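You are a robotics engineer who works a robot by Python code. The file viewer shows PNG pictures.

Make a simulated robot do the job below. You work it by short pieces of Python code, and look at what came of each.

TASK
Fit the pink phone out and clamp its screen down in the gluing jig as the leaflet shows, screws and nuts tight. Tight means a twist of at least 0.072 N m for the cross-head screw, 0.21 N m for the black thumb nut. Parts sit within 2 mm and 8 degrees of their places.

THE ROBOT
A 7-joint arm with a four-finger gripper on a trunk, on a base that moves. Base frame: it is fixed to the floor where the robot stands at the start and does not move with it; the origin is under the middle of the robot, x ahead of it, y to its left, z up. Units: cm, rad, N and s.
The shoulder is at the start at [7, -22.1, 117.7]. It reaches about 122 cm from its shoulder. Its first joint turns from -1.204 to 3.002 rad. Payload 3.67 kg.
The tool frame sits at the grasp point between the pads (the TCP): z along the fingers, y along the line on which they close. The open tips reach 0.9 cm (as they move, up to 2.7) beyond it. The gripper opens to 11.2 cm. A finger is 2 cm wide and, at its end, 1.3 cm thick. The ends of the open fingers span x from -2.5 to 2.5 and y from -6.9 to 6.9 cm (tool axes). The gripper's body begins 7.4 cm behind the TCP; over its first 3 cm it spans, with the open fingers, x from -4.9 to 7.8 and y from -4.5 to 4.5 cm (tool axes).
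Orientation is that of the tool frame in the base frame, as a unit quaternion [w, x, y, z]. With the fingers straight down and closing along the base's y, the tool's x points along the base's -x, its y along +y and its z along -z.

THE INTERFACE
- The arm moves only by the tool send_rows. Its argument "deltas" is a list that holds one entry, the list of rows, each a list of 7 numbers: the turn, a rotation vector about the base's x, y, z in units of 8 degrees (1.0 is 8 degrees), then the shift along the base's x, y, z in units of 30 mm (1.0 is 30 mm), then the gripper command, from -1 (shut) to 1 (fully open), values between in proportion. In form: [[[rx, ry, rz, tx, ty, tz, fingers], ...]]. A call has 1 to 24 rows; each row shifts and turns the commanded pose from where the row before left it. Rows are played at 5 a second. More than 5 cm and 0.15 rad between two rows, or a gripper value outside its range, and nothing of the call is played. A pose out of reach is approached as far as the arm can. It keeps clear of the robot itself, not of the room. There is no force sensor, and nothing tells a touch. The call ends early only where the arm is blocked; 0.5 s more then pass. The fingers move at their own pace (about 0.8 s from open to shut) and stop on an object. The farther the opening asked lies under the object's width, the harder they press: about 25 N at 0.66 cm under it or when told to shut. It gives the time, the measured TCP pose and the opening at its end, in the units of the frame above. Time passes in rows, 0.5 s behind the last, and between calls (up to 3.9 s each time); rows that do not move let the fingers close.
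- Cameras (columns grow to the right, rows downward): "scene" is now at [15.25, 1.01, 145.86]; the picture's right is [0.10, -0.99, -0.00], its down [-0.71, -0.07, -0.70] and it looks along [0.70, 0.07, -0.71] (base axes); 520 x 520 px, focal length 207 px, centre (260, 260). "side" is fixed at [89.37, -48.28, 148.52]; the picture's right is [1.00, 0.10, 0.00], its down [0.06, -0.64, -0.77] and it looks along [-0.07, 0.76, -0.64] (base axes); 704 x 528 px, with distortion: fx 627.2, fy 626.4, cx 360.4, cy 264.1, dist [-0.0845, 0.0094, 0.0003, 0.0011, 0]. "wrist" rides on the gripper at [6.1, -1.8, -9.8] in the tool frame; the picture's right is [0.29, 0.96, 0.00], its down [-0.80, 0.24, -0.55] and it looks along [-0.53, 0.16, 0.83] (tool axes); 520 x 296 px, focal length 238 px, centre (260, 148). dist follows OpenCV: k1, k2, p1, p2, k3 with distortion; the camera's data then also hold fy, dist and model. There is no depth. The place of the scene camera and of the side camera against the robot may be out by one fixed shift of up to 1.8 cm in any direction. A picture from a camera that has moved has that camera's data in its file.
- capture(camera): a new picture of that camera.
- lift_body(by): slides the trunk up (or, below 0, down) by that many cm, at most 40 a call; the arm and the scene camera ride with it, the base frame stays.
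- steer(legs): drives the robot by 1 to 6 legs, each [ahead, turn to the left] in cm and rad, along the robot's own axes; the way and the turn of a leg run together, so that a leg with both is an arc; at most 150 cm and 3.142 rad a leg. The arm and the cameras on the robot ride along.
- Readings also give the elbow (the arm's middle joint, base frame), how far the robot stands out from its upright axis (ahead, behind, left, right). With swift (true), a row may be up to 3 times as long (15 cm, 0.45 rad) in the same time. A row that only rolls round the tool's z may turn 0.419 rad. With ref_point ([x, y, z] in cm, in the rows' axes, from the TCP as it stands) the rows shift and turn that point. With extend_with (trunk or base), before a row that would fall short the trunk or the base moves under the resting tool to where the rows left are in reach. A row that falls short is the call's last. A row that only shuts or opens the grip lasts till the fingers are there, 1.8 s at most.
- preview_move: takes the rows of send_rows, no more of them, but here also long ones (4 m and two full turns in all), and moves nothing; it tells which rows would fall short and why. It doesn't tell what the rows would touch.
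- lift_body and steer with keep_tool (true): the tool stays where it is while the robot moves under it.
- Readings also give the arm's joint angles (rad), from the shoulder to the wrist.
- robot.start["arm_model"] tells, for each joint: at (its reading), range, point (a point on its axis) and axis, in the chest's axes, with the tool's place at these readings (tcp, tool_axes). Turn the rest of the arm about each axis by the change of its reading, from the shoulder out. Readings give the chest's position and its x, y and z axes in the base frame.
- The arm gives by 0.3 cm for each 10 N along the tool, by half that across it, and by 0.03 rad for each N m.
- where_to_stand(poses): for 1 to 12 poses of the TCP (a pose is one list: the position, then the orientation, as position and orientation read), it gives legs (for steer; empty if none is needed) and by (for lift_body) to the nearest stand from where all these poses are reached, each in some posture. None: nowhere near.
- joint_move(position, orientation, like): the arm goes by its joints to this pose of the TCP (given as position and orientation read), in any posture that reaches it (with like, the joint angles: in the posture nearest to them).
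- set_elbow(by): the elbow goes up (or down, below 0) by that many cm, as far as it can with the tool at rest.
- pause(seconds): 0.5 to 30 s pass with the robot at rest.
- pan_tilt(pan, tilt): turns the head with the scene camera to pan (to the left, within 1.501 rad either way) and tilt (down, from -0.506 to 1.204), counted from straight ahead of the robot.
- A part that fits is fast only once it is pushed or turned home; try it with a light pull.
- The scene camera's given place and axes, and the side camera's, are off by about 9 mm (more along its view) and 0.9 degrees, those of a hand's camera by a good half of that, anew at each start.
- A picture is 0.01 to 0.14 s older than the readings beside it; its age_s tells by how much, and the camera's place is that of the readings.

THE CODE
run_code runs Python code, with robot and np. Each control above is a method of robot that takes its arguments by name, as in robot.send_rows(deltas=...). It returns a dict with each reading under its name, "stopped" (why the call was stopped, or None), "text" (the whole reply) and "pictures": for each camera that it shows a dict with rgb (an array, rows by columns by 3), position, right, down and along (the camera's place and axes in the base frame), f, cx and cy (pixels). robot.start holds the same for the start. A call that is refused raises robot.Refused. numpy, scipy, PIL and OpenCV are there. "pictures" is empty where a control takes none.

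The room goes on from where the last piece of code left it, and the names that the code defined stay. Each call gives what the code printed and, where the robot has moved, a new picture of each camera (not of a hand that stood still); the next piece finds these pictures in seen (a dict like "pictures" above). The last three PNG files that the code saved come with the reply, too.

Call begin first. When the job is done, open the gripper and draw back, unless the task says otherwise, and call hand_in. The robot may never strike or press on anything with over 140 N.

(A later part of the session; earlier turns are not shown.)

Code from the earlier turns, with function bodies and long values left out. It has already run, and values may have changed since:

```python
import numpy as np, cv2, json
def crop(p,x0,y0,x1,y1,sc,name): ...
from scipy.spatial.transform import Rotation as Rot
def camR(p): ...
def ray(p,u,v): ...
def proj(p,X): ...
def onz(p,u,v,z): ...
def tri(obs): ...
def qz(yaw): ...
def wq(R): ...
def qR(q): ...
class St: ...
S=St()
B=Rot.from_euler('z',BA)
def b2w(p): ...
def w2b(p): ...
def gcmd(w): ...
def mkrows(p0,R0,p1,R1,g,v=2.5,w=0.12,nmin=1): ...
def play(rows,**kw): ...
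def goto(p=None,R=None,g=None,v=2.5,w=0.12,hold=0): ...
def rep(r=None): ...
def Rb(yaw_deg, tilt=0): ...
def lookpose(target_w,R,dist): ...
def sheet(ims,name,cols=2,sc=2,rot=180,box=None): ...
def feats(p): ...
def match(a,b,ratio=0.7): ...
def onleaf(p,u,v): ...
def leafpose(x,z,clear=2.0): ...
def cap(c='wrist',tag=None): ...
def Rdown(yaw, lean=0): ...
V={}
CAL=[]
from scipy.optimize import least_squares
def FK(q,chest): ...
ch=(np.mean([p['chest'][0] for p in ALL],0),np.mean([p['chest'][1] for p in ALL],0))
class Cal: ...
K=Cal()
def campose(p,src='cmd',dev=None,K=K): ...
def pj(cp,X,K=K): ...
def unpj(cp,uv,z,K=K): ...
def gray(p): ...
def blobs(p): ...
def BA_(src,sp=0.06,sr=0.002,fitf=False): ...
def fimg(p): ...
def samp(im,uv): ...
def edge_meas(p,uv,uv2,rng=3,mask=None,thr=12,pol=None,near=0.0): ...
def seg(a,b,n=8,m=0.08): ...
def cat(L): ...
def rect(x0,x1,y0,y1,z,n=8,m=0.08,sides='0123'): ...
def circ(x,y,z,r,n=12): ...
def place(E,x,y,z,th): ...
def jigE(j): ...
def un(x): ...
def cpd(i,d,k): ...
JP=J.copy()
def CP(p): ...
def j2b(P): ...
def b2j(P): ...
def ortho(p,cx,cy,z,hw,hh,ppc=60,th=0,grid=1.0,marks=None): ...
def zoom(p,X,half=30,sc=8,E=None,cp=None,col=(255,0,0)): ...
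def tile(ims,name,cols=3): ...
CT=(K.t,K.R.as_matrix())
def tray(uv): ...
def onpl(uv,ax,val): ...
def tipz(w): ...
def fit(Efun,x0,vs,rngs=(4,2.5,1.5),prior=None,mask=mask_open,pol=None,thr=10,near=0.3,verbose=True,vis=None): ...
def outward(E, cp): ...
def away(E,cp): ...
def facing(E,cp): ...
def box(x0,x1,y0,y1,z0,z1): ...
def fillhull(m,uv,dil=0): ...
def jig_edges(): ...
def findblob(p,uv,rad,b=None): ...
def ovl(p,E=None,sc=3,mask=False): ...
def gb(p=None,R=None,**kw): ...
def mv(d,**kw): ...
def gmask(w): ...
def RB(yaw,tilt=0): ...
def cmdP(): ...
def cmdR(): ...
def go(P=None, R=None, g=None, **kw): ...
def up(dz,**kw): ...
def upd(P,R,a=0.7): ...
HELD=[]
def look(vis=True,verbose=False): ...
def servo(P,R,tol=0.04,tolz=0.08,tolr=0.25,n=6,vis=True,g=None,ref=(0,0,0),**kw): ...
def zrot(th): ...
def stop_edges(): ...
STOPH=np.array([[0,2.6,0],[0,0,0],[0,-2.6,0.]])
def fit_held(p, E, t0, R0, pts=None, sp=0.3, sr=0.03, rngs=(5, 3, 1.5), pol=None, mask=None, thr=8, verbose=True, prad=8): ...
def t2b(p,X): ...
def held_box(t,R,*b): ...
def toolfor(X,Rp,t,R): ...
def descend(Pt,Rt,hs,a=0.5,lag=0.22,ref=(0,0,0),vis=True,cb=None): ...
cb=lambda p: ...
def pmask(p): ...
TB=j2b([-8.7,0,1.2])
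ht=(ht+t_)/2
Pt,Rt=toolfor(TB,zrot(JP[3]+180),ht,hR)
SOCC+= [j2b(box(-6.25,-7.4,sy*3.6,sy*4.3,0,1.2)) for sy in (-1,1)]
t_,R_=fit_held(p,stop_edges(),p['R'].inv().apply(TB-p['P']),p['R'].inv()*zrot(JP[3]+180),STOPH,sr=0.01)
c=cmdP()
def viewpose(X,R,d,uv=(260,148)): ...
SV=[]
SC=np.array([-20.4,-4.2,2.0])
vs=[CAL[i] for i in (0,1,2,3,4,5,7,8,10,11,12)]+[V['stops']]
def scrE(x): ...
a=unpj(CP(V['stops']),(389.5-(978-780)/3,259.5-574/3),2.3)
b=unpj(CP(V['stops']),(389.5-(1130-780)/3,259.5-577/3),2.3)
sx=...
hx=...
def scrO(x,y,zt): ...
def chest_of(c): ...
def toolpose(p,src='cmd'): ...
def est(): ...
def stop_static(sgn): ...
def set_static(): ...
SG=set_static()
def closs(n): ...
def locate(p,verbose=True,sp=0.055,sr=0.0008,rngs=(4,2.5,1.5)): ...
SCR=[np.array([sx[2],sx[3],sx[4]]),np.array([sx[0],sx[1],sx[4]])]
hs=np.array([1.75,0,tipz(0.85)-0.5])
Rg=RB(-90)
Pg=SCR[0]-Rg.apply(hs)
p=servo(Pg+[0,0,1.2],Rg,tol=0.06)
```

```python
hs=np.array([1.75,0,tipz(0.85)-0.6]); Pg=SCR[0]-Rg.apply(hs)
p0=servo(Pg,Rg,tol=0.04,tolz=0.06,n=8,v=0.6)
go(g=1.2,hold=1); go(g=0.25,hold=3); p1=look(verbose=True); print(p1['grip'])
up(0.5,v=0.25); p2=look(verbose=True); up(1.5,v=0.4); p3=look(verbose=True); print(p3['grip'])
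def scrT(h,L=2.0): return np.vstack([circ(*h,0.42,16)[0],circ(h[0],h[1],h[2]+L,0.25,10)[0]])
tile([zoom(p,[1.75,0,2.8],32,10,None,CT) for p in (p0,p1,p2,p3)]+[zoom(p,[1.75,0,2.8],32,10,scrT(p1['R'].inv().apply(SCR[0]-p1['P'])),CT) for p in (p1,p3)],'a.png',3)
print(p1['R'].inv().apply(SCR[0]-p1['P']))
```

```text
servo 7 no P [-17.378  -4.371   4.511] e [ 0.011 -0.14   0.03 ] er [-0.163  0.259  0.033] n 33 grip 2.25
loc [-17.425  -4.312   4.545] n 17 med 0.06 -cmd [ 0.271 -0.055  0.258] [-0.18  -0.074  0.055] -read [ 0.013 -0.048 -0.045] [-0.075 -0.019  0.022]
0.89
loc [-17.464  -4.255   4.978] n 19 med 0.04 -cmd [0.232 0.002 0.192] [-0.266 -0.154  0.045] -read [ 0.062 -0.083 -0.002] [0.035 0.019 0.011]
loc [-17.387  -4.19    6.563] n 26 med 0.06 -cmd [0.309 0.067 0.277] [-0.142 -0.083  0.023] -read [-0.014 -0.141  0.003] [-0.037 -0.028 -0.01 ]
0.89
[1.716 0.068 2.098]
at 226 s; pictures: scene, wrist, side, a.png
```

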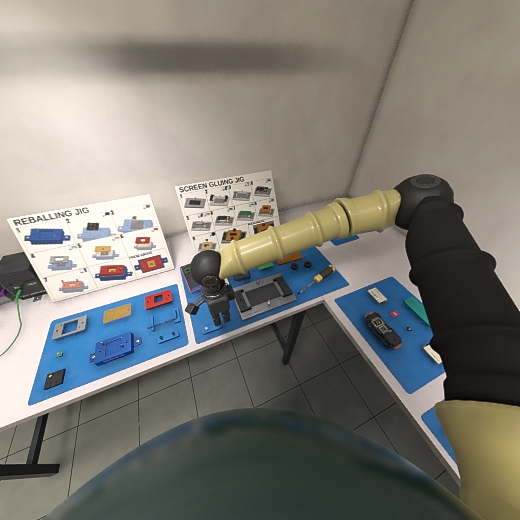

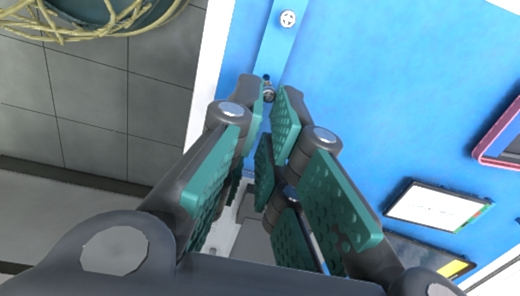

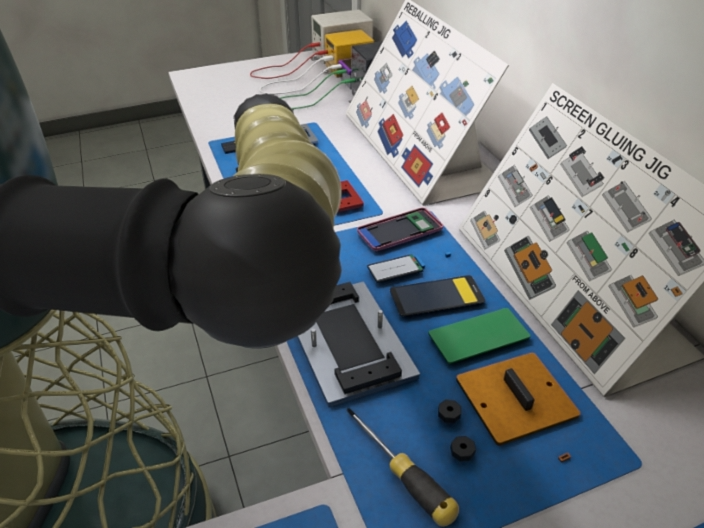

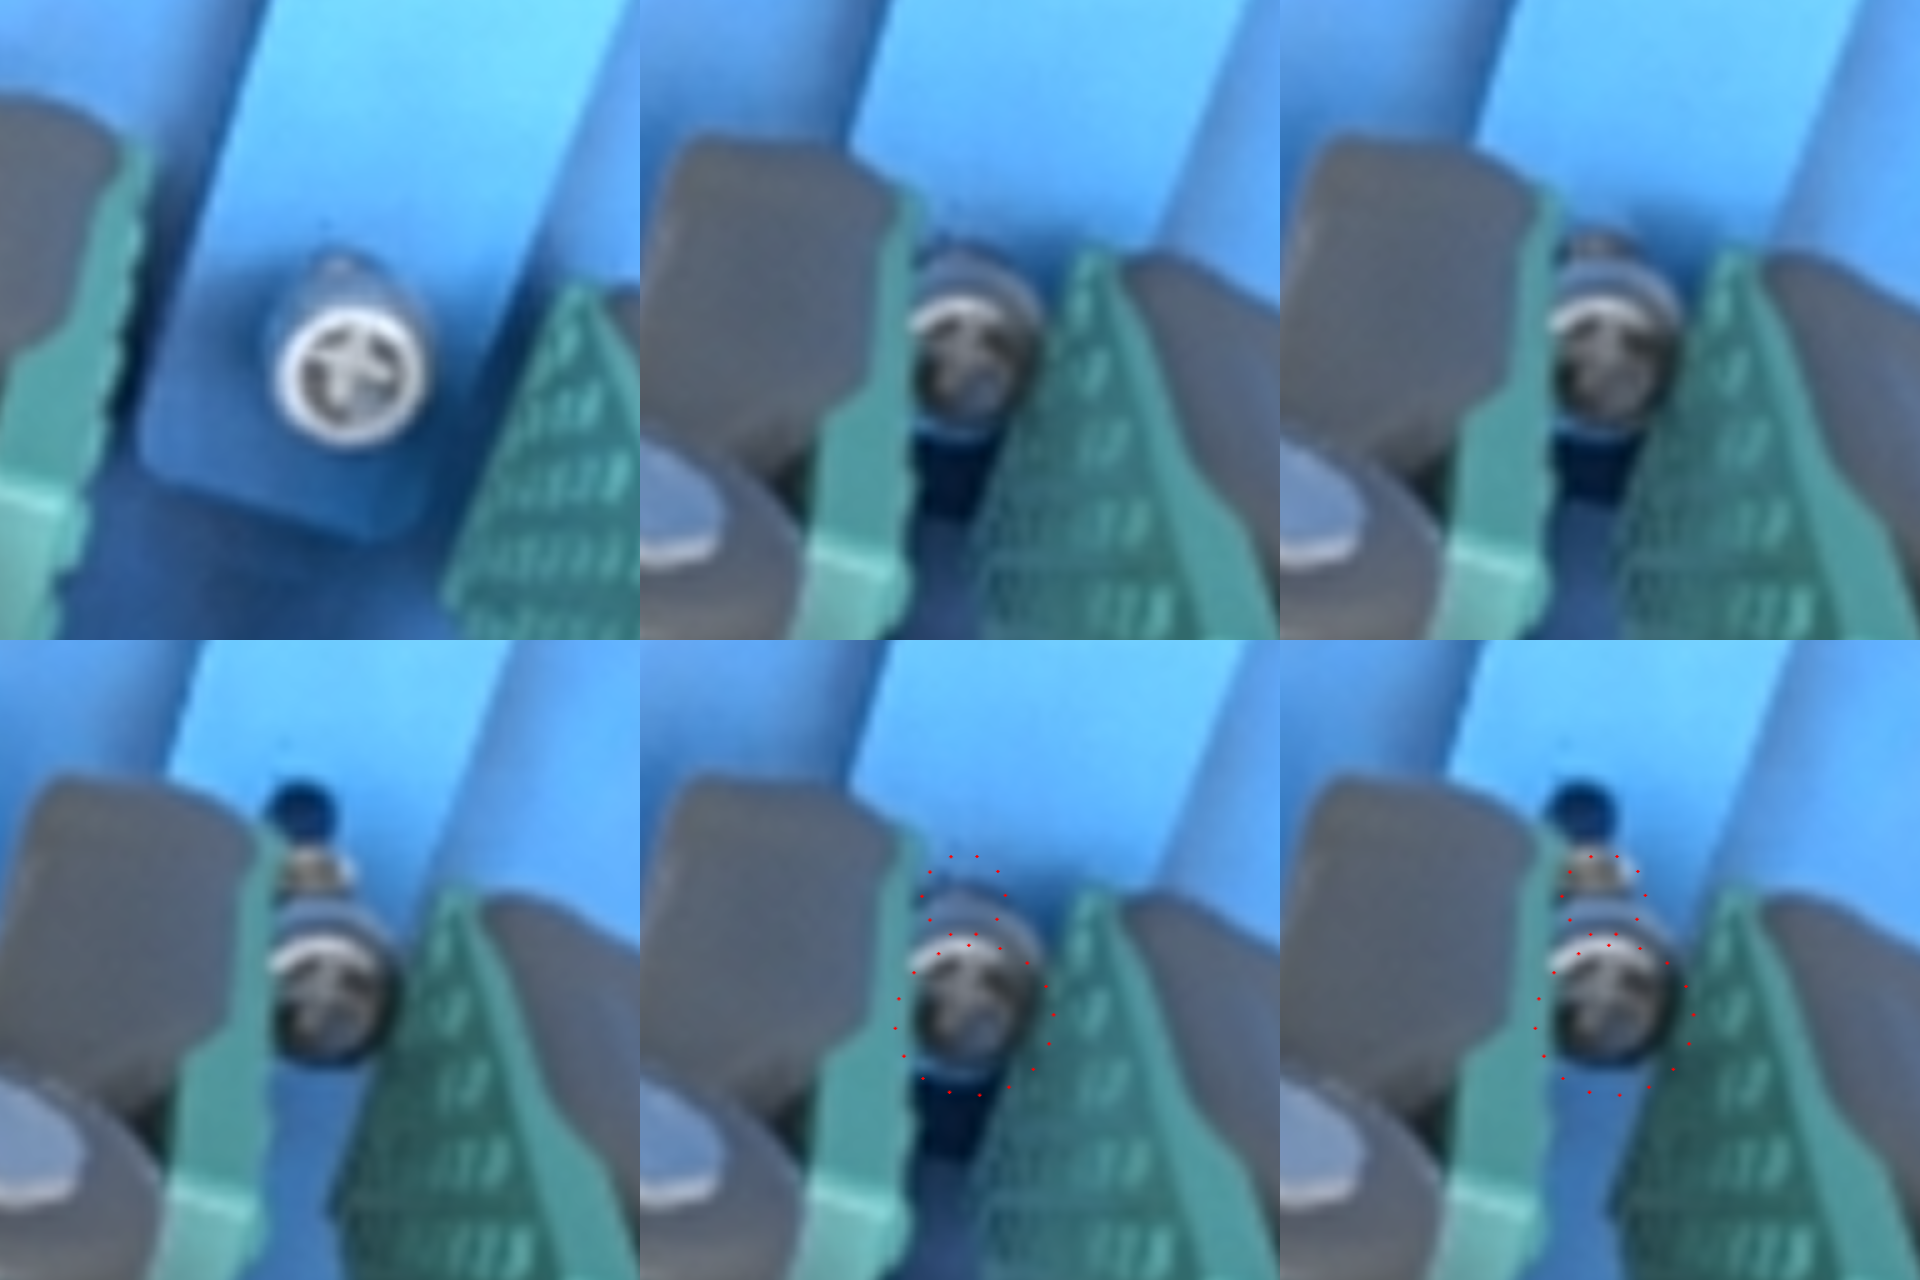

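```python
def zpix(X,half,sc,xy,cp=CT):
    c=pj(cp,X) if len(X)==3 else np.array(X,float); x0,y0=int(round(c[0]))-half,int(round(c[1]))-half
    return np.array([x0+(xy[0]+.5)/sc-.5,y0+(xy[1]+.5)/sc-.5])
u=zpix([1.75,0,2.8],32,10,(330,362)); print(onpl(u,2,2.08))
u=zpix([1.75,0,2.8],32,10,(351,376)); print('before',onpl(u,2,2.08), p0['R'].inv().apply(SCR[0]-p0['P']))
u=zpix([1.75,0,2.8],32,10,(316,244)); print('tip',onpl(u,2,4.08))
hs=onpl(zpix([1.75,0,2.8],32,10,(330,362)),2,2.08)
HELD[:]=[box(hs[0]-.45,hs[0]+.45,-.45,.45,2.0,4.1)]
HL=j2b([-8.7,0,1.2]); HR=j2b([8.7,0,1.2])
c=cmdP(); go([c[0],c[1],9.5])
Rt=RB(0); tipT=hs+[0,0,2.0]; Pt=HL-Rt.apply(tipT)
go([Pt[0],Pt[1],9.5],Rt)
p=servo(Pt+[0,0,1.2],Rt,tol=0.06,ref=tipT)
tile([ovl(p,np.vstack([p['used']]),3,True),zoom(p,[1.75,0,3.3],32,10,np.vstack([scrT(hs),p['R'].inv().apply(circ(*HL,0.26)[0]-p['P'])]),CT)],'a.png',1)
```

```text
[1.817 0.012 2.08 ]
before [1.776 0.143 2.08 ] [1.751 0.147 2.073]
tip [1.774 0.003 4.08 ]
servo 3 OK P [-9.116  3.078  7.942] e [-0.031  0.031 -0.022] er [-0.107 -0.025 -0.122] n 98 grip 0.89
at 234 s; pictures: scene, wrist, side, a.png
```

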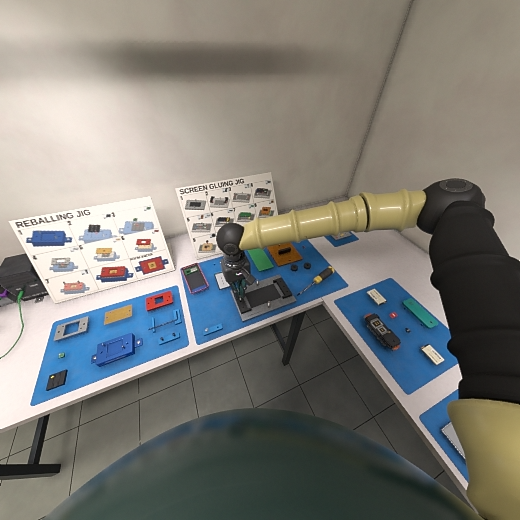

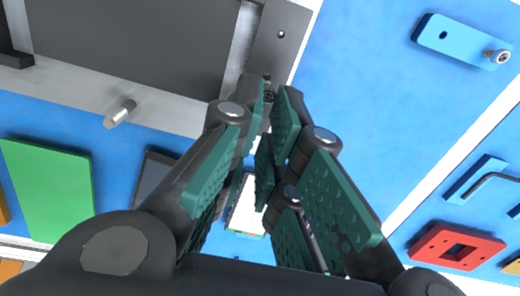

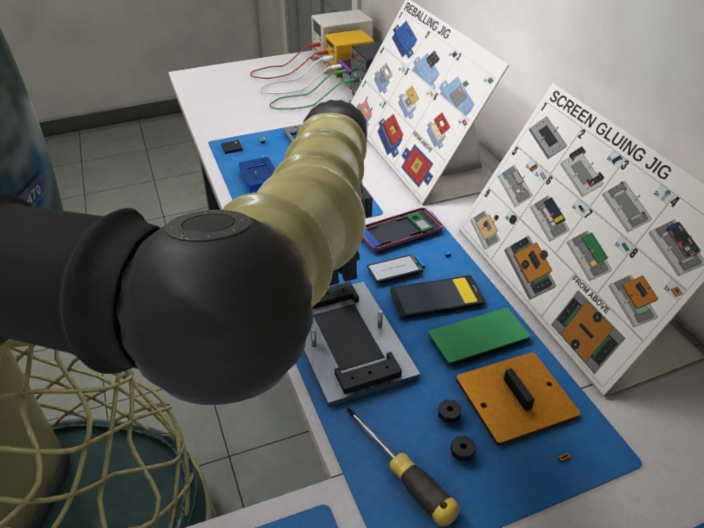

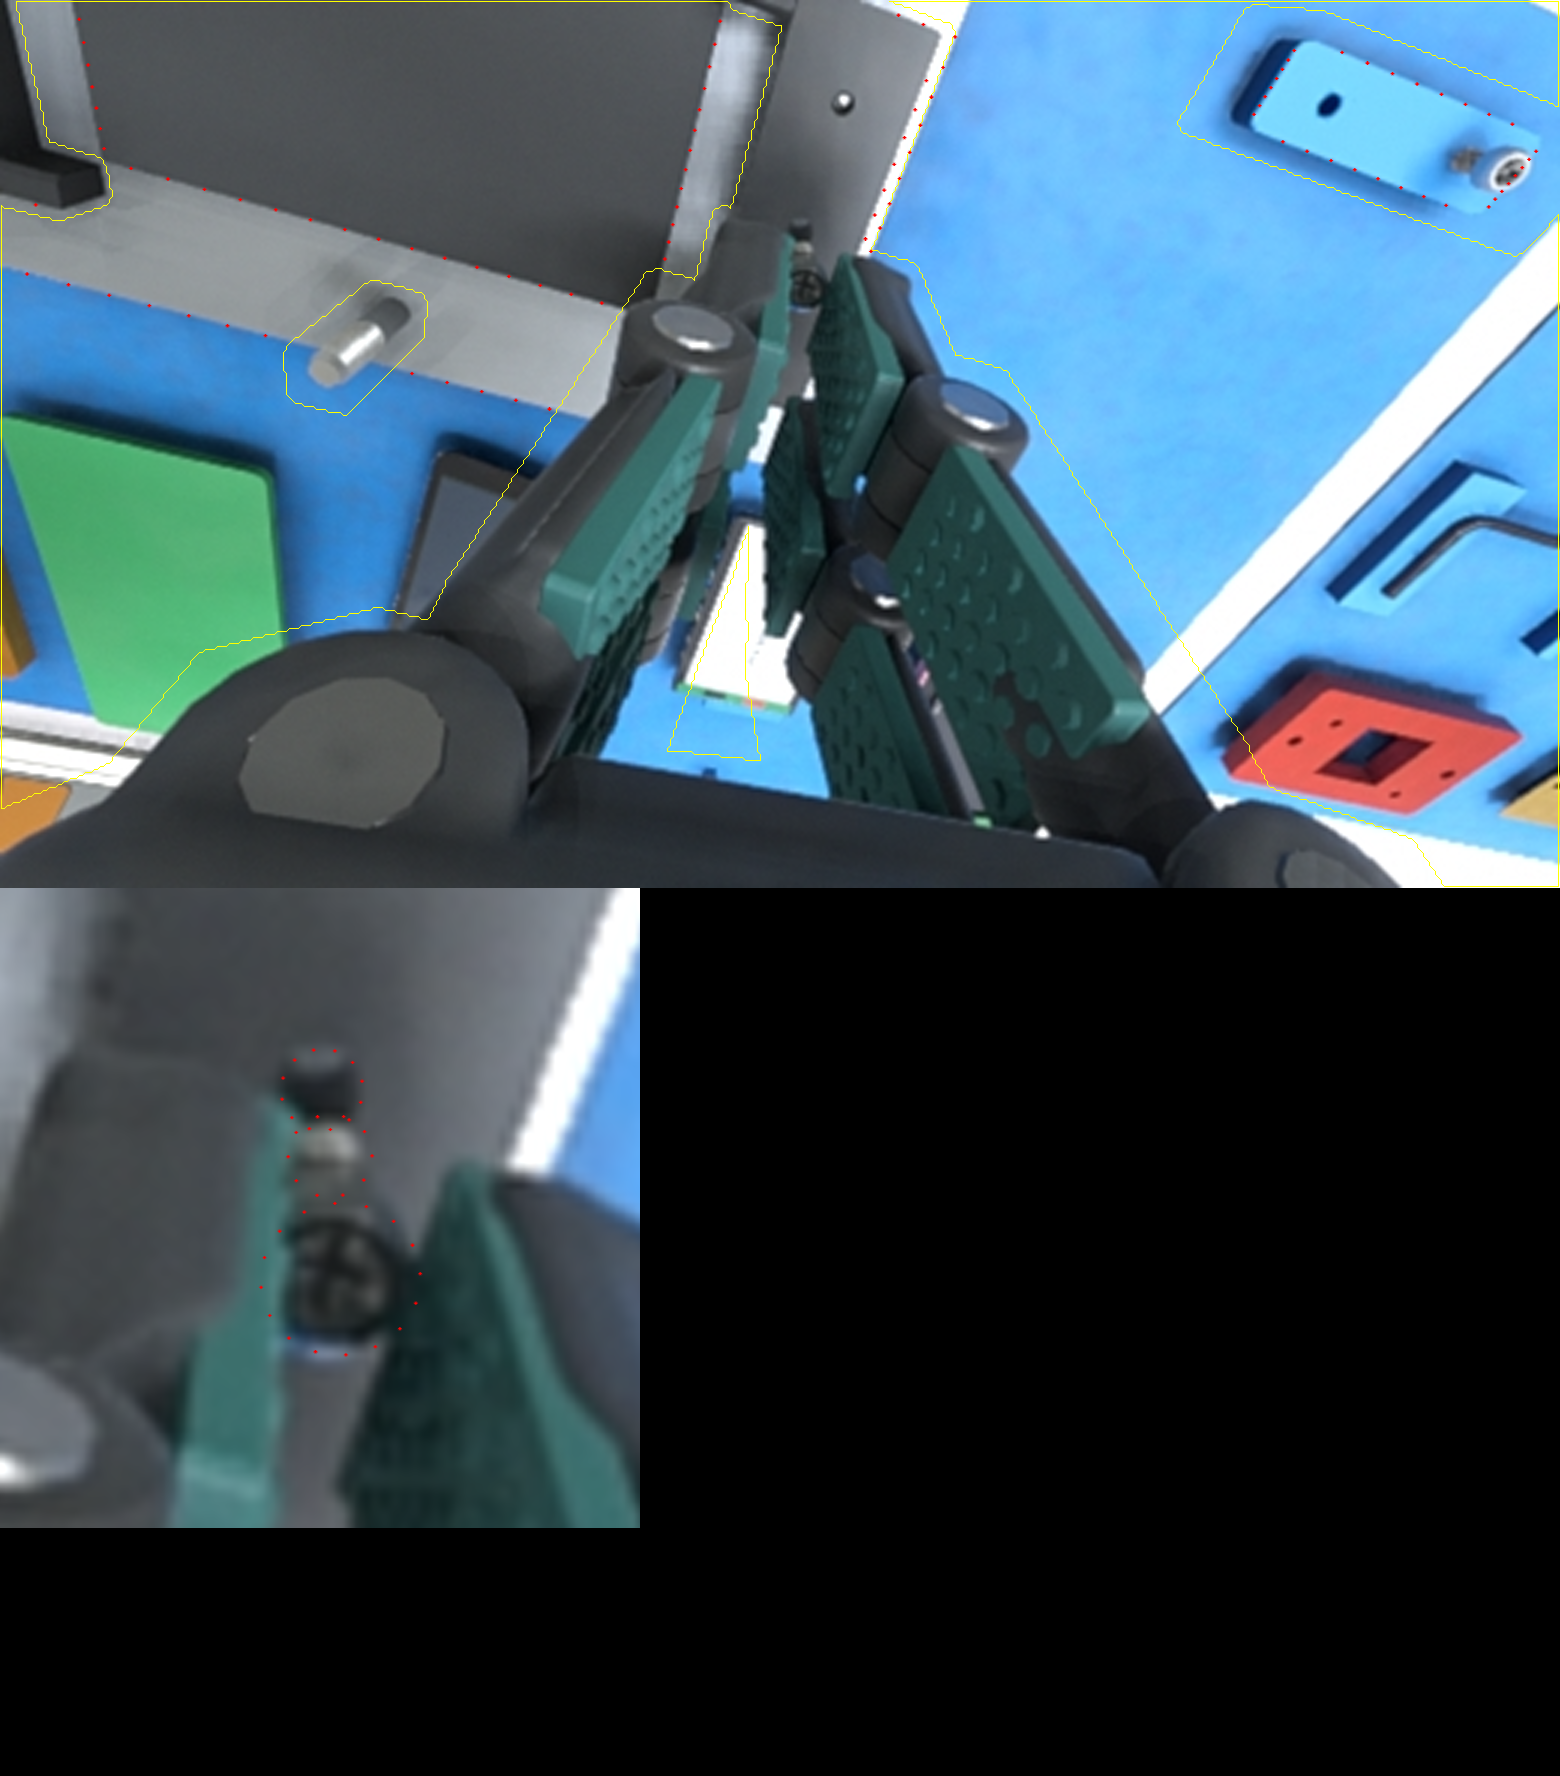

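```python
SG=[G for i,G in enumerate(SG) if i!=3]
tipT=np.array([1.80,0.008,4.08]); Pt=HL-Rt.apply(tipT)
p=servo(Pt+[0,0,0.25],Rt,tol=0.035,tolz=0.1,ref=tipT,n=8,v=0.5)
Z=[]
cbz=lambda p:Z.append(zoom(p,[1.75,0,3.0],24,8,None,CT))
cbz(p)
p=descend(Pt,Rt,[0.1,-0.05,-0.2,-0.4,-0.7,-1.0],ref=tipT,cb=cbz,lag=0.2)
tile(Z,'a.png',4)
```

```text
servo 7 no P [-9.118  2.92   7.052] e [-0.033 -0.102  0.034] er [0.02  0.08  0.007] n 60 grip 0.89
h 0.10 e [-0.008 -0.078  0.048] er [-0.027  0.065 -0.108] n 60 g 0.89
h -0.05 e [ 0.023 -0.075  0.075] er [ 0.047  0.109 -0.097] n 60 g 0.89
h -0.20 e [-0.019  0.045  0.109] er [ 0.008  0.081 -0.021] n 60 g 0.89
h -0.40 e [ 0.02  -0.002  0.013] er [ 0.04   0.067 -0.077] n 59 g 0.89
h -0.70 e [0.046 0.009 0.105] er [ 0.     0.085 -0.077] n 55 g 0.89
h -1.00 e [ 0.053 -0.02   0.122] er [-0.038 -0.02  -0.099] n 51 g 0.89
at 241 s; pictures: scene, wrist, side, a.png
```

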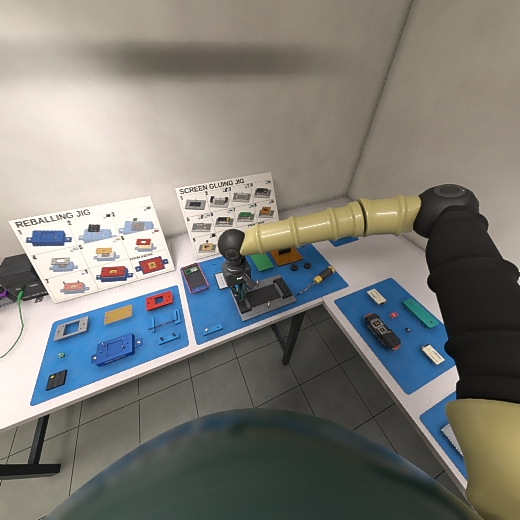

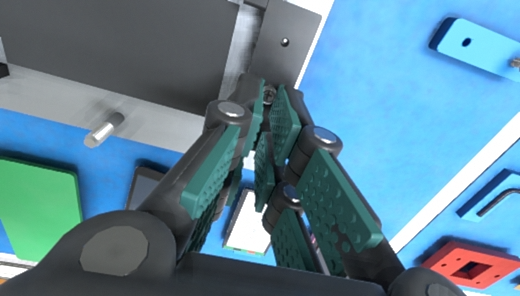

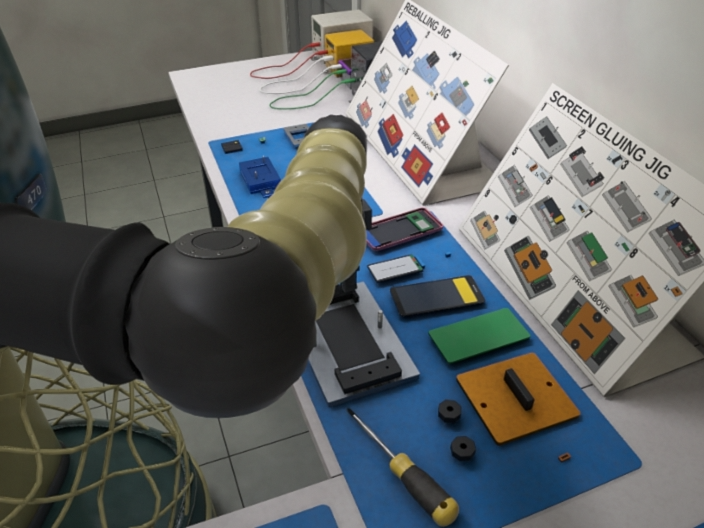

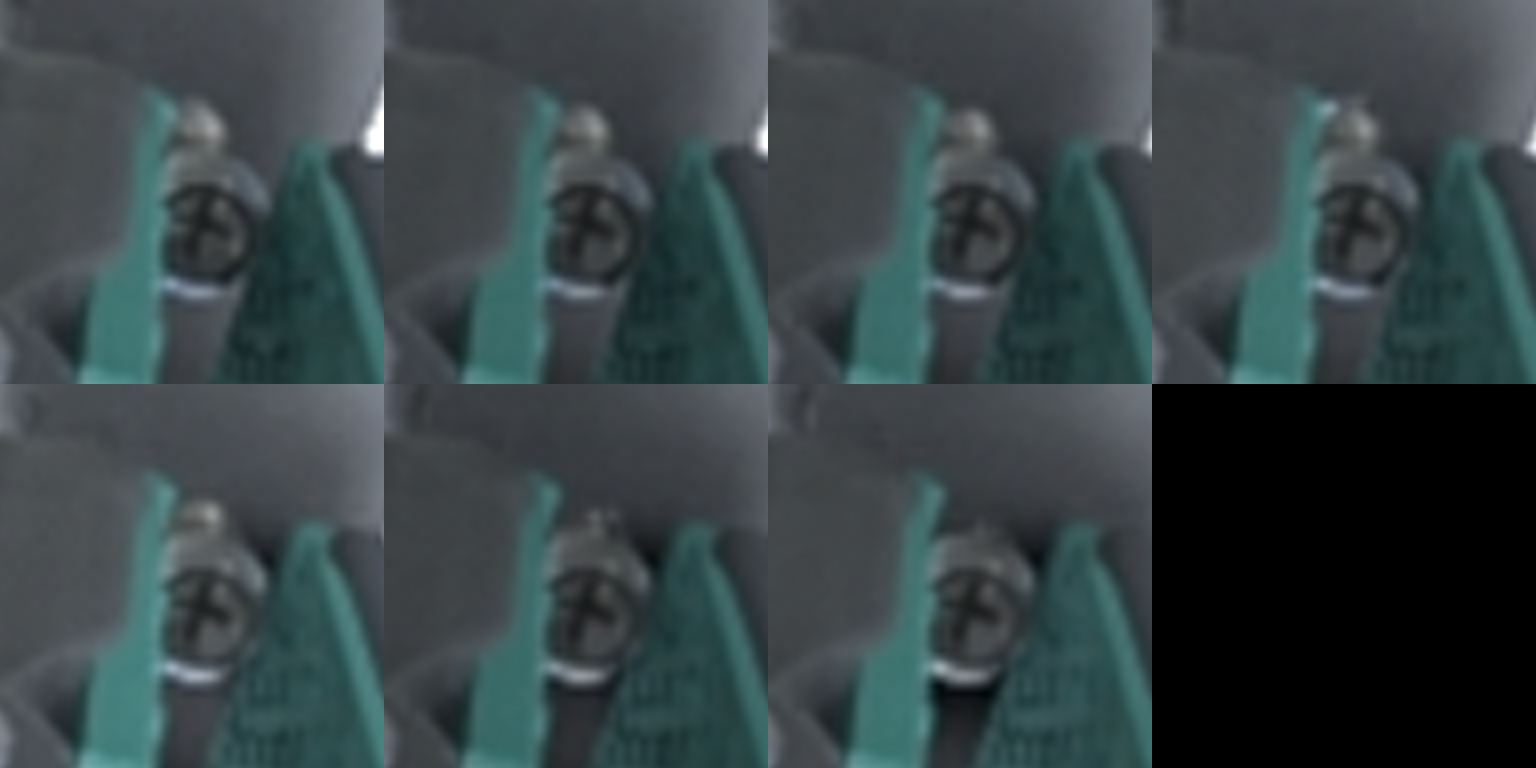

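```python
Z=[]
p=descend(Pt,Rt,[-1.15,-1.3,-1.4,-1.5,-1.6],ref=tipT,cb=cbz,lag=0.33,a=0.3)
tile(Z,'a.png',4)
print(S.last['text'])
```

```text
h -1.15 e [-0.024  0.     0.179] er [-0.044 -0.021 -0.081] n 50 g 0.89
h -1.30 e [-0.048  0.011  0.136] er [-0.073 -0.07  -0.086] n 50 g 0.89
h -1.40 e [-0.029 -0.036  0.23 ] er [-0.148 -0.11  -0.034] n 49 g 0.89
h -1.50 e [-0.029 -0.03   0.321] er [-0.166 -0.108 -0.037] n 48 g 0.89
h -1.60 e [-0.032 -0.003  0.394] er [-0.161 -0.049  0.07 ] n 53 g 0.89
lag
clock: 243.4
position: [80.55, 25.57, 85.46]
orientation: [-0.002, -0.238, 0.971, -0.001]
grip_width: 0.89
joint angles: [1.67, 0.291, 1.272, 1.958, 1.559, 1.286, -1.995]
elbow: [79.18, -20.85, 121.35]
joints allow a turn about the tool's z of: [5.061, -0.873]
trunk travel left (down, up): [-62.2, 21.8]
robot x, y, heading: [22.52, 14.76, -0.027]
stands out: [65.7, 28.0, 30.0, 41.5]
chest position: [22.81, 14.74, 117.32]
chest axes: [[0.9996, -0.0284, 0.0002], [0.0284, 0.9996, 0.0005], [-0.0002, -0.0005, 1.0]]
head pan, tilt: [0.101, 0.791]
at 243 s; pictures: scene, wrist, side, a.png
```

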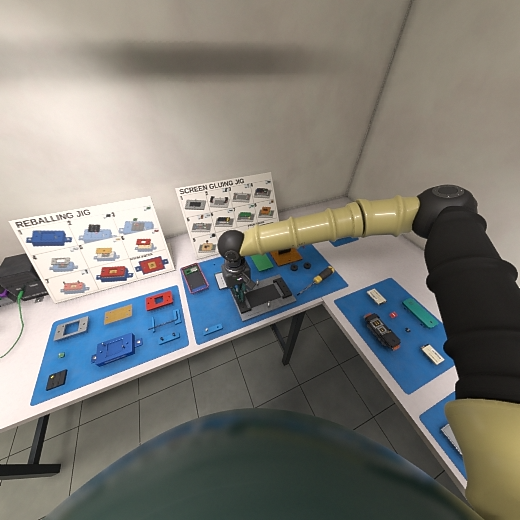

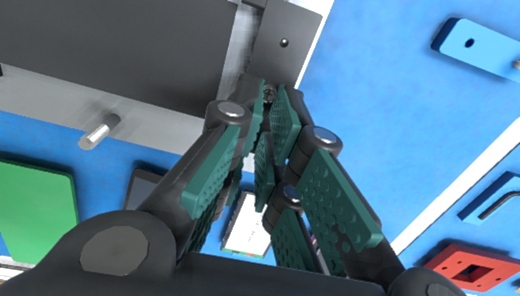

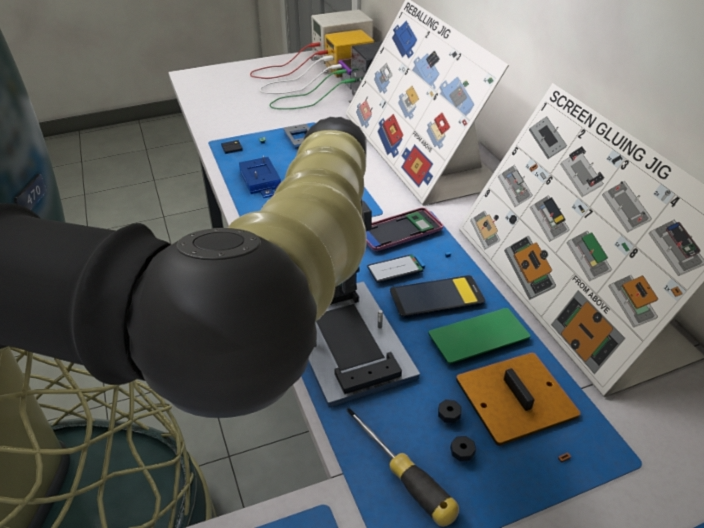

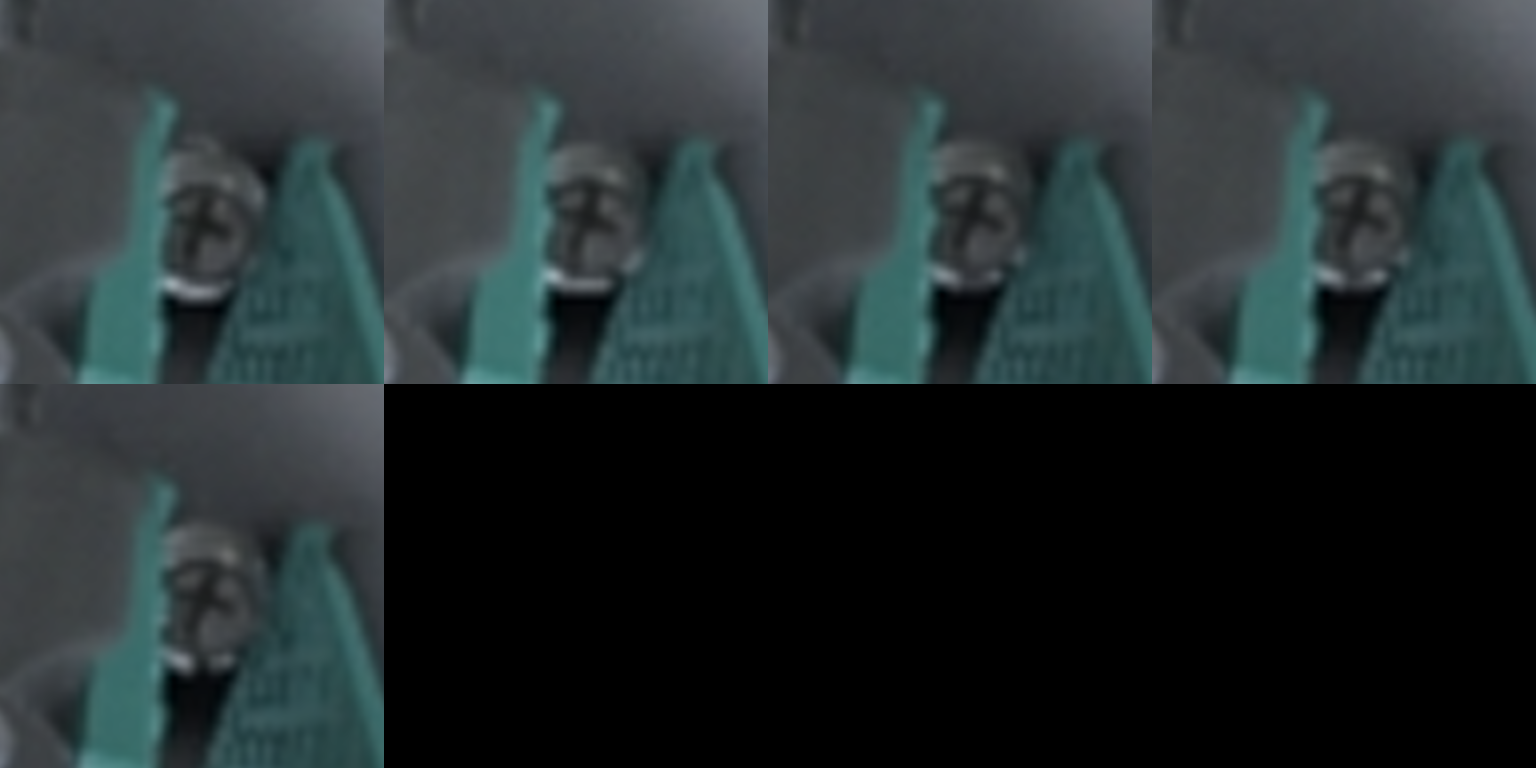

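```python
def arc(C,ref,yaw0,yaw1,z0,z1,g=None,step=5.0,Rf=None):
    # turn the tool about the vertical through C (bench xy); ref = tool-frame point on that axis; z = true TCP height
    Rf=Rf or RB
    n=int(np.ceil(abs(yaw1-yaw0)/step)); rows=[]; p0,R0=S.p,S.R; gg=S.g if g is None else gcmd(g)
    for i in range(1,n+1):
        R=Rf(yaw0+(yaw1-yaw0)*i/n); P=np.r_[C[:2],0]-R.apply(ref); P[2]=z0+(z1-z0)*i/n
        p1,R1=b2w(P-S.off),B*S.roff.inv()*R; rows+=mkrows(p0,R0,p1,R1,gg,w=0.145); p0,R0=p1,R1
    return play(rows)
def report(p,C,ref,R,zc):
    e=p['P']+p['R'].apply(ref)-C; er=np.degrees((p['R']*R.inv()).as_rotvec())
    print('exy',e[:2],'z %.3f (cmd %.3f)'%(p['P'][2],zc),'er',er,'n',len(p['used']),'-read',p['dev'][:3],'g',p['grip'],'q7',p['q'][6]); return e
ref=np.array([1.83,0.0,2.3]); zc=Pt[2]-1.42; Z=[]
go(np.r_[(HL-RB(0).apply(ref))[:2],zc],RB(0))
for y0 in range(0,-90,-30):
    arc(HL,ref,y0,y0-30,zc,zc); p=look(); report(p,HL,ref,RB(y0-30),zc); cbz(p)
tile(Z,'a.png',4)
```

```text
exy [-0.037  0.016] z 5.463 (cmd 5.347) er [-0.222 -0.119  0.382] n 90 -read [-0.004 -0.031 -0.107] g 0.89 q7 -1.487
exy [-0.021  0.012] z 5.516 (cmd 5.347) er [-0.293  0.026  0.221] n 96 -read [-0.06  -0.074  0.046] g 0.89 q7 -0.96
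exy [-0.02  -0.001] z 5.503 (cmd 5.347) er [-0.15  -0.061  0.163] n 68 -read [ 0.002 -0.036 -0.007] g 0.89 q7 -0.424
at 248 s; pictures: scene, wrist, side, a.png
```

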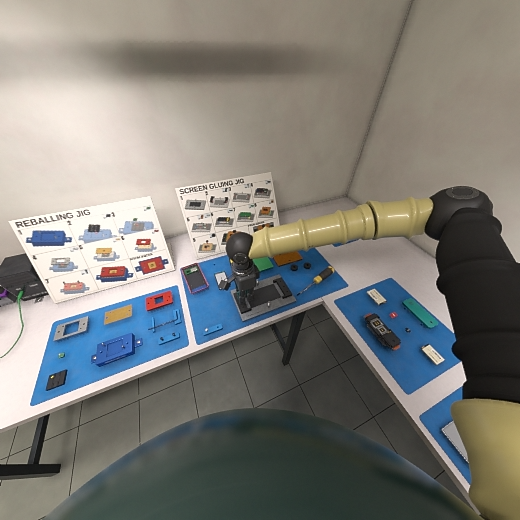

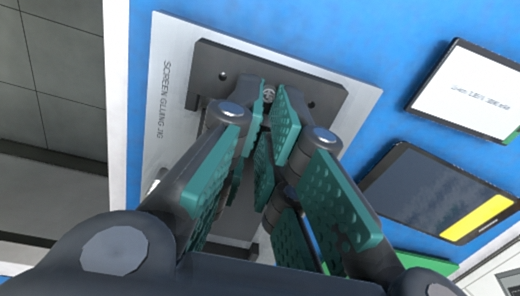

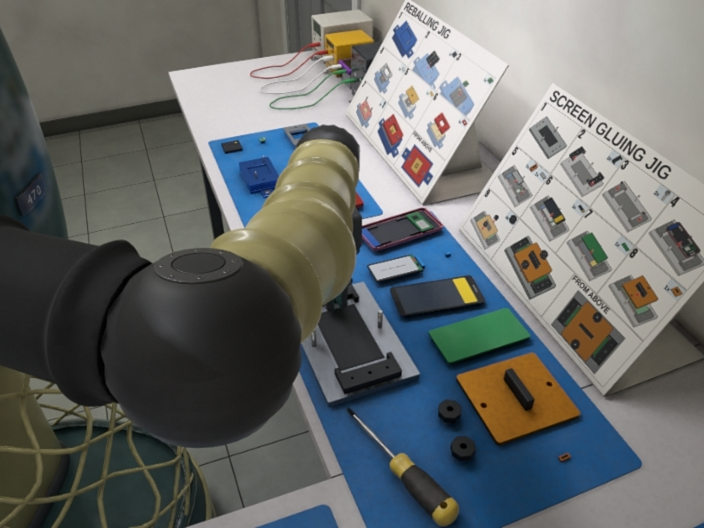

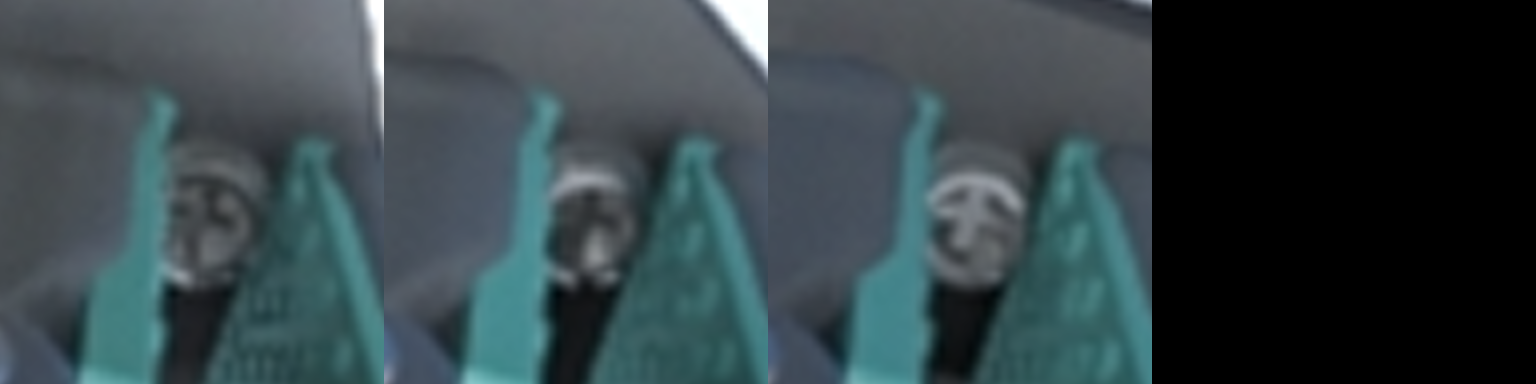

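```python
Z=[]
for y0 in range(-90,-270,30*-1):
    zc-=0.008
    arc(HL,ref,y0,y0-30,zc,zc); p=look(); report(p,HL,ref,RB(y0-30),zc); cbz(p)
tile(Z,'a.png',3)
```

```text
exy [-0.026  0.017] z 5.555 (cmd 5.339) er [-0.166 -0.013  0.339] n 71 -read [ 0.007 -0.144 -0.045] g 0.89 q7 0.112
exy [0.001 0.034] z 5.544 (cmd 5.331) er [-0.026 -0.132  0.153] n 106 -read [-0.012  0.036 -0.036] g 0.89 q7 0.665
exy [0.005 0.014] z 5.434 (cmd 5.323) er [-0.109  0.437 -0.09 ] n 93 -read [-0.025  0.08  -0.146] g 0.89 q7 1.204
exy [0.012 0.052] z 5.506 (cmd 5.315) er [-0.012  0.036  0.441] n 57 -read [0.031 0.043 0.006] g 0.89 q7 1.735
exy [-0.01  -0.045] z 5.449 (cmd 5.307) er [-0.07   0.179  0.113] n 55 -read [-0.161 -0.033 -0.051] g 0.89 q7 2.26
exy [-0.    -0.017] z 5.500 (cmd 5.299) er [-0.087  0.173  0.113] n 62 -read [-0.049  0.019 -0.05 ] g 0.89 q7 2.77
at 259 s; pictures: scene, wrist, side, a.png
```

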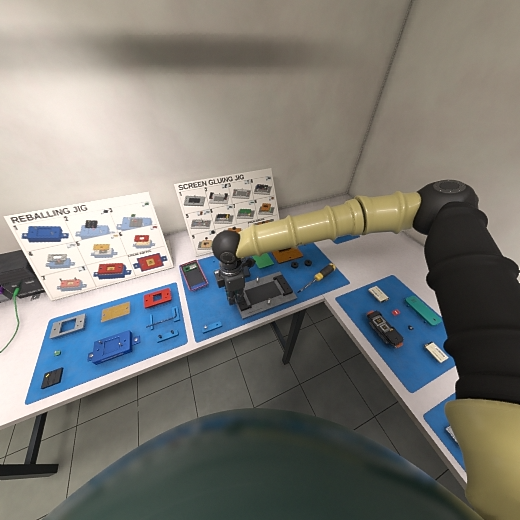

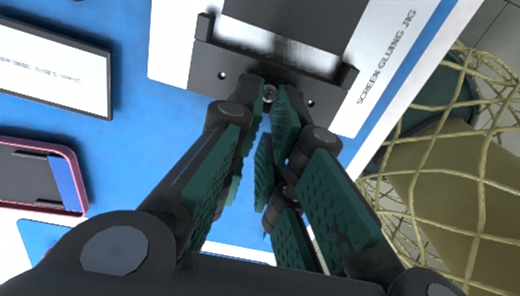

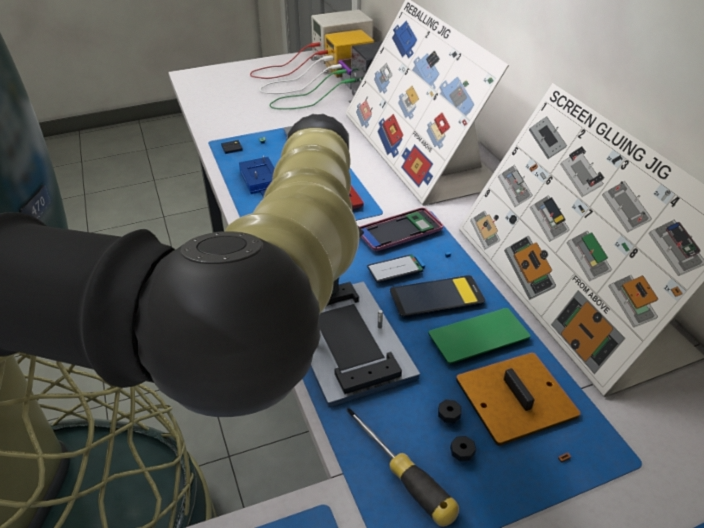

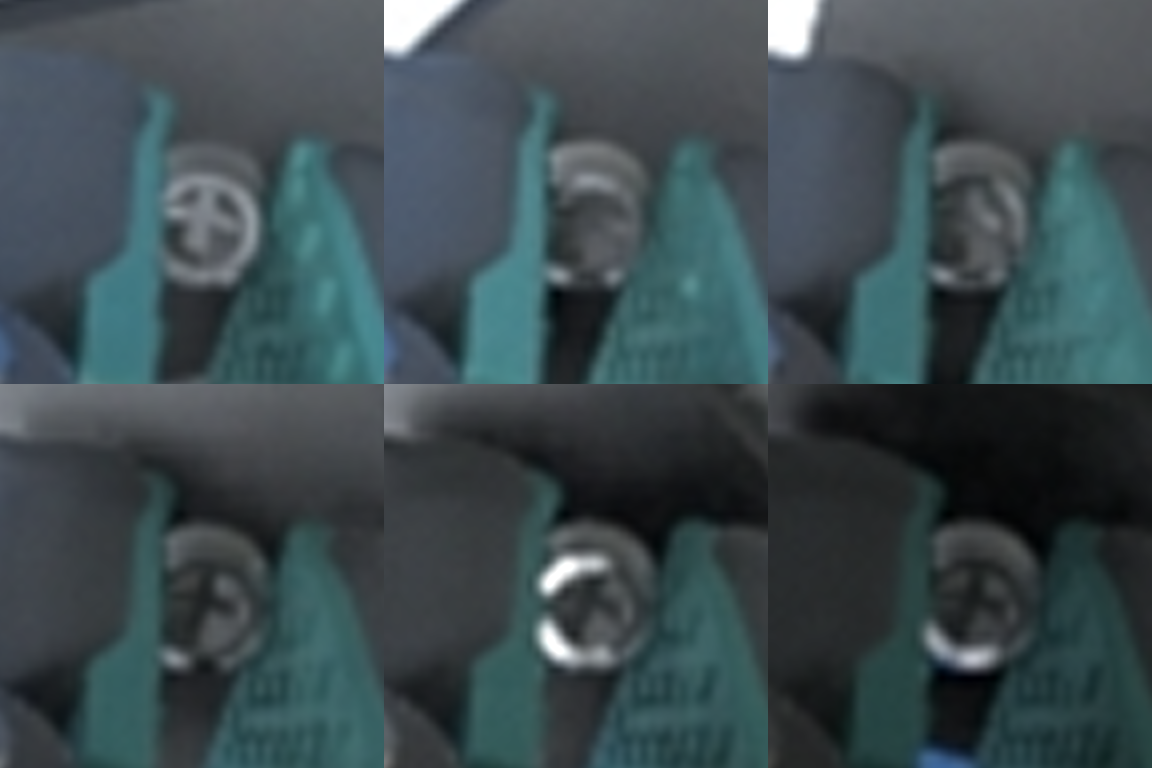

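```python
R=RB(-270); Pc=HL-R.apply(ref)
for z in (5.45,5.6,5.72,5.45):
    go([Pc[0],Pc[1],z],R); p=look(); report(p,HL,ref,R,z)
print(S.last['text'])
```

```text
exy [ 0.002 -0.012] z 5.511 (cmd 5.450) er [-0.117  0.222  0.158] n 62 -read [-0.044  0.024 -0.039] g 0.89 q7 2.768
exy [-0.003 -0.044] z 5.473 (cmd 5.600) er [-0.12   0.288  0.196] n 61 -read [-0.056 -0.005 -0.087] g 0.89 q7 2.768
exy [-0.007 -0.041] z 5.477 (cmd 5.720) er [-0.12   0.297  0.197] n 61 -read [-0.059 -0.002 -0.093] g 0.89 q7 2.766
exy [-0.002 -0.021] z 5.514 (cmd 5.450) er [-0.056  0.374  0.192] n 62 -read [-0.052  0.015 -0.056] g 0.89 q7 2.766
clock: 260.1
position: [78.05, 26.19, 85.57]
orientation: [-0.001, 0.855, -0.518, -0.003]
grip_width: 0.89
joint angles: [1.688, 0.283, 1.29, 2.005, 1.574, 1.293, 2.766]
elbow: [79.36, -20.25, 120.49]
joints allow a turn about the tool's z of: [0.175, -5.76]
trunk travel left (down, up): [-60.4, 23.6]
robot x, y, heading: [22.52, 14.76, -0.027]
stands out: [64.8, 28.0, 30.0, 41.2]
chest position: [22.7, 14.77, 115.64]
chest axes: [[0.9996, -0.0284, -0.0003], [0.0284, 0.9996, 0.0003], [0.0003, -0.0003, 1.0]]
head pan, tilt: [0.101, 0.791]
at 260 s; pictures: scene, wrist, side
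```

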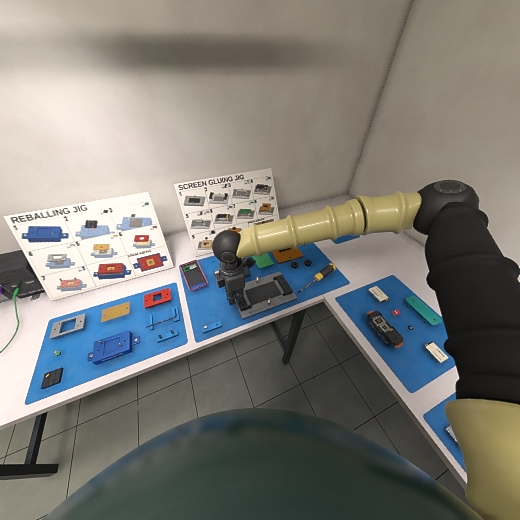

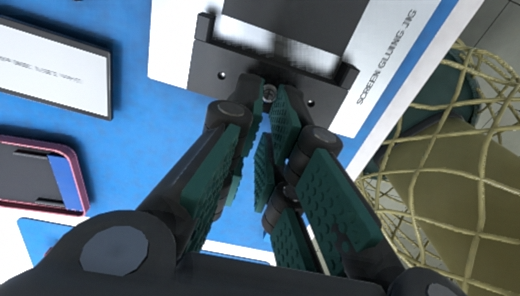

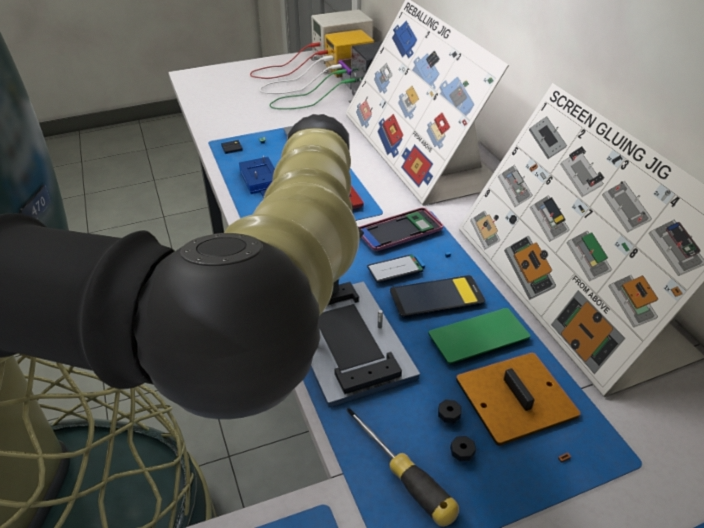

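```python
def head_fit(vs,C,z0):
    return fit(lambda x:circ(C[0]+x[0],C[1]+x[1],x[2],x[3],20),[0,0,z0,0.39],vs,rngs=(2.5,1.5),prior=[.03,.03,1,.03],mask=lambda p:gmask(p['grip']+.05),vis=lambda E,cp:outward(E,cp)<1,thr=6)
def cross_view(p,C,z,ppc=150): return ortho(p,C[0],C[1],z,0.65,0.65,ppc,0,grid=0)
def stroke(C,ref,zg,gw,ya=45,yb=-275,opn=2.2,yfrom=-275,nchk=4,dz=-0.07,ztop=3.3,press=0.0):
    go(g=opn,hold=2); vs=[]; HELD[:]=[]
    ys=np.linspace(yfrom,ya,5); zr=zg+0.25
    for a,b in zip(ys[:-1],ys[1:]):
        arc(C,ref,a,b,zr,zr,step=8); p=look(); vs.append(p)
    R=RB(ya); P=C-R.apply(ref); P[2]=zg
    p=servo(P,R,tol=0.05,tolz=0.06,tolr=0.4,n=6,ref=ref); vs.append(p)
    go(g=gw,hold=3); ims=[cross_view(v,C,ztop) for v in vs[1:4]]
    ys=np.linspace(ya,yb,nchk+1); zs=np.linspace(zg,zg+dz,nchk+1)-press
    for i in range(nchk):
        arc(C,ref,ys[i],ys[i+1],zs[i],zs[i+1],step=6); p=look(); report(p,C,ref,RB(ys[i+1]),zs[i+1]); ims.append(zoom(p,[1.8,0,2.4],12,8,None,CT))
    return vs,ims
vs,ims=stroke(HL,ref,5.55,0.5,yfrom=-270,ztop=3.43); head_fit(vs,HL,3.43)
vs2,ims2=stroke(HL,ref,5.52,0.5,ztop=3.36); head_fit(vs2,HL,3.36)
tile(ims+ims2,'a.png',7)
```

```text
servo 2 OK P [-10.346   2.556   5.569] e [0.027 0.024 0.016] er [-0.208  0.323 -0.28 ] n 64 grip 2.23
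exy [0.006 0.046] z 5.518 (cmd 5.532) er [-0.308 -0.083 -0.108] n 85 -read [ 0.123 -0.046 -0.082] g 0.89 q7 -1.398
exy [ 0.035 -0.   ] z 5.519 (cmd 5.515) er [-0.55  -0.352  0.051] n 73 -read [-0.059  0.048  0.069] g 0.89 q7 0.023
exy [-0.002 -0.043] z 5.424 (cmd 5.497) er [-0.699  0.128 -0.281] n 82 -read [ 0.052  0.072 -0.046] g 0.89 q7 1.47
exy [-0.035 -0.036] z 5.423 (cmd 5.480) er [-0.375  0.19  -0.196] n 66 -read [-0.018  0.14   0.033] g 0.89 q7 2.854
fit [-0.026 -0.006  3.281  0.4  ] n [12, 11, 12, 12, 12] med px 0.19
servo 5 no P [-10.381   2.436   5.389] e [ 0.008 -0.091 -0.128] er [-0.283  0.125  0.077] n 66 grip 2.2
exy [-0.054 -0.032] z 5.299 (cmd 5.502) er [-0.505  0.12   0.272] n 82 -read [ 0.004  0.043 -0.031] g 0.87 q7 -1.407
exy [-0.038  0.031] z 5.409 (cmd 5.485) er [-0.378  0.183  0.191] n 72 -read [ 0.007  0.039 -0.081] g 0.87 q7 0.019
exy [0.014 0.019] z 5.342 (cmd 5.467) er [-0.576  0.654  0.265] n 77 -read [-0.026  0.001 -0.038] g 0.87 q7 1.456
exy [ 0.01  -0.032] z 5.390 (cmd 5.450) er [0.097 0.373 0.501] n 66 -read [-0.027 -0.058  0.05 ] g 0.87 q7 2.847
fit [-0.019 -0.004  3.202  0.402] n [12, 12, 12, 12, 12] med px 0.16
at 313 s; pictures: scene, wrist, side, a.png
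```

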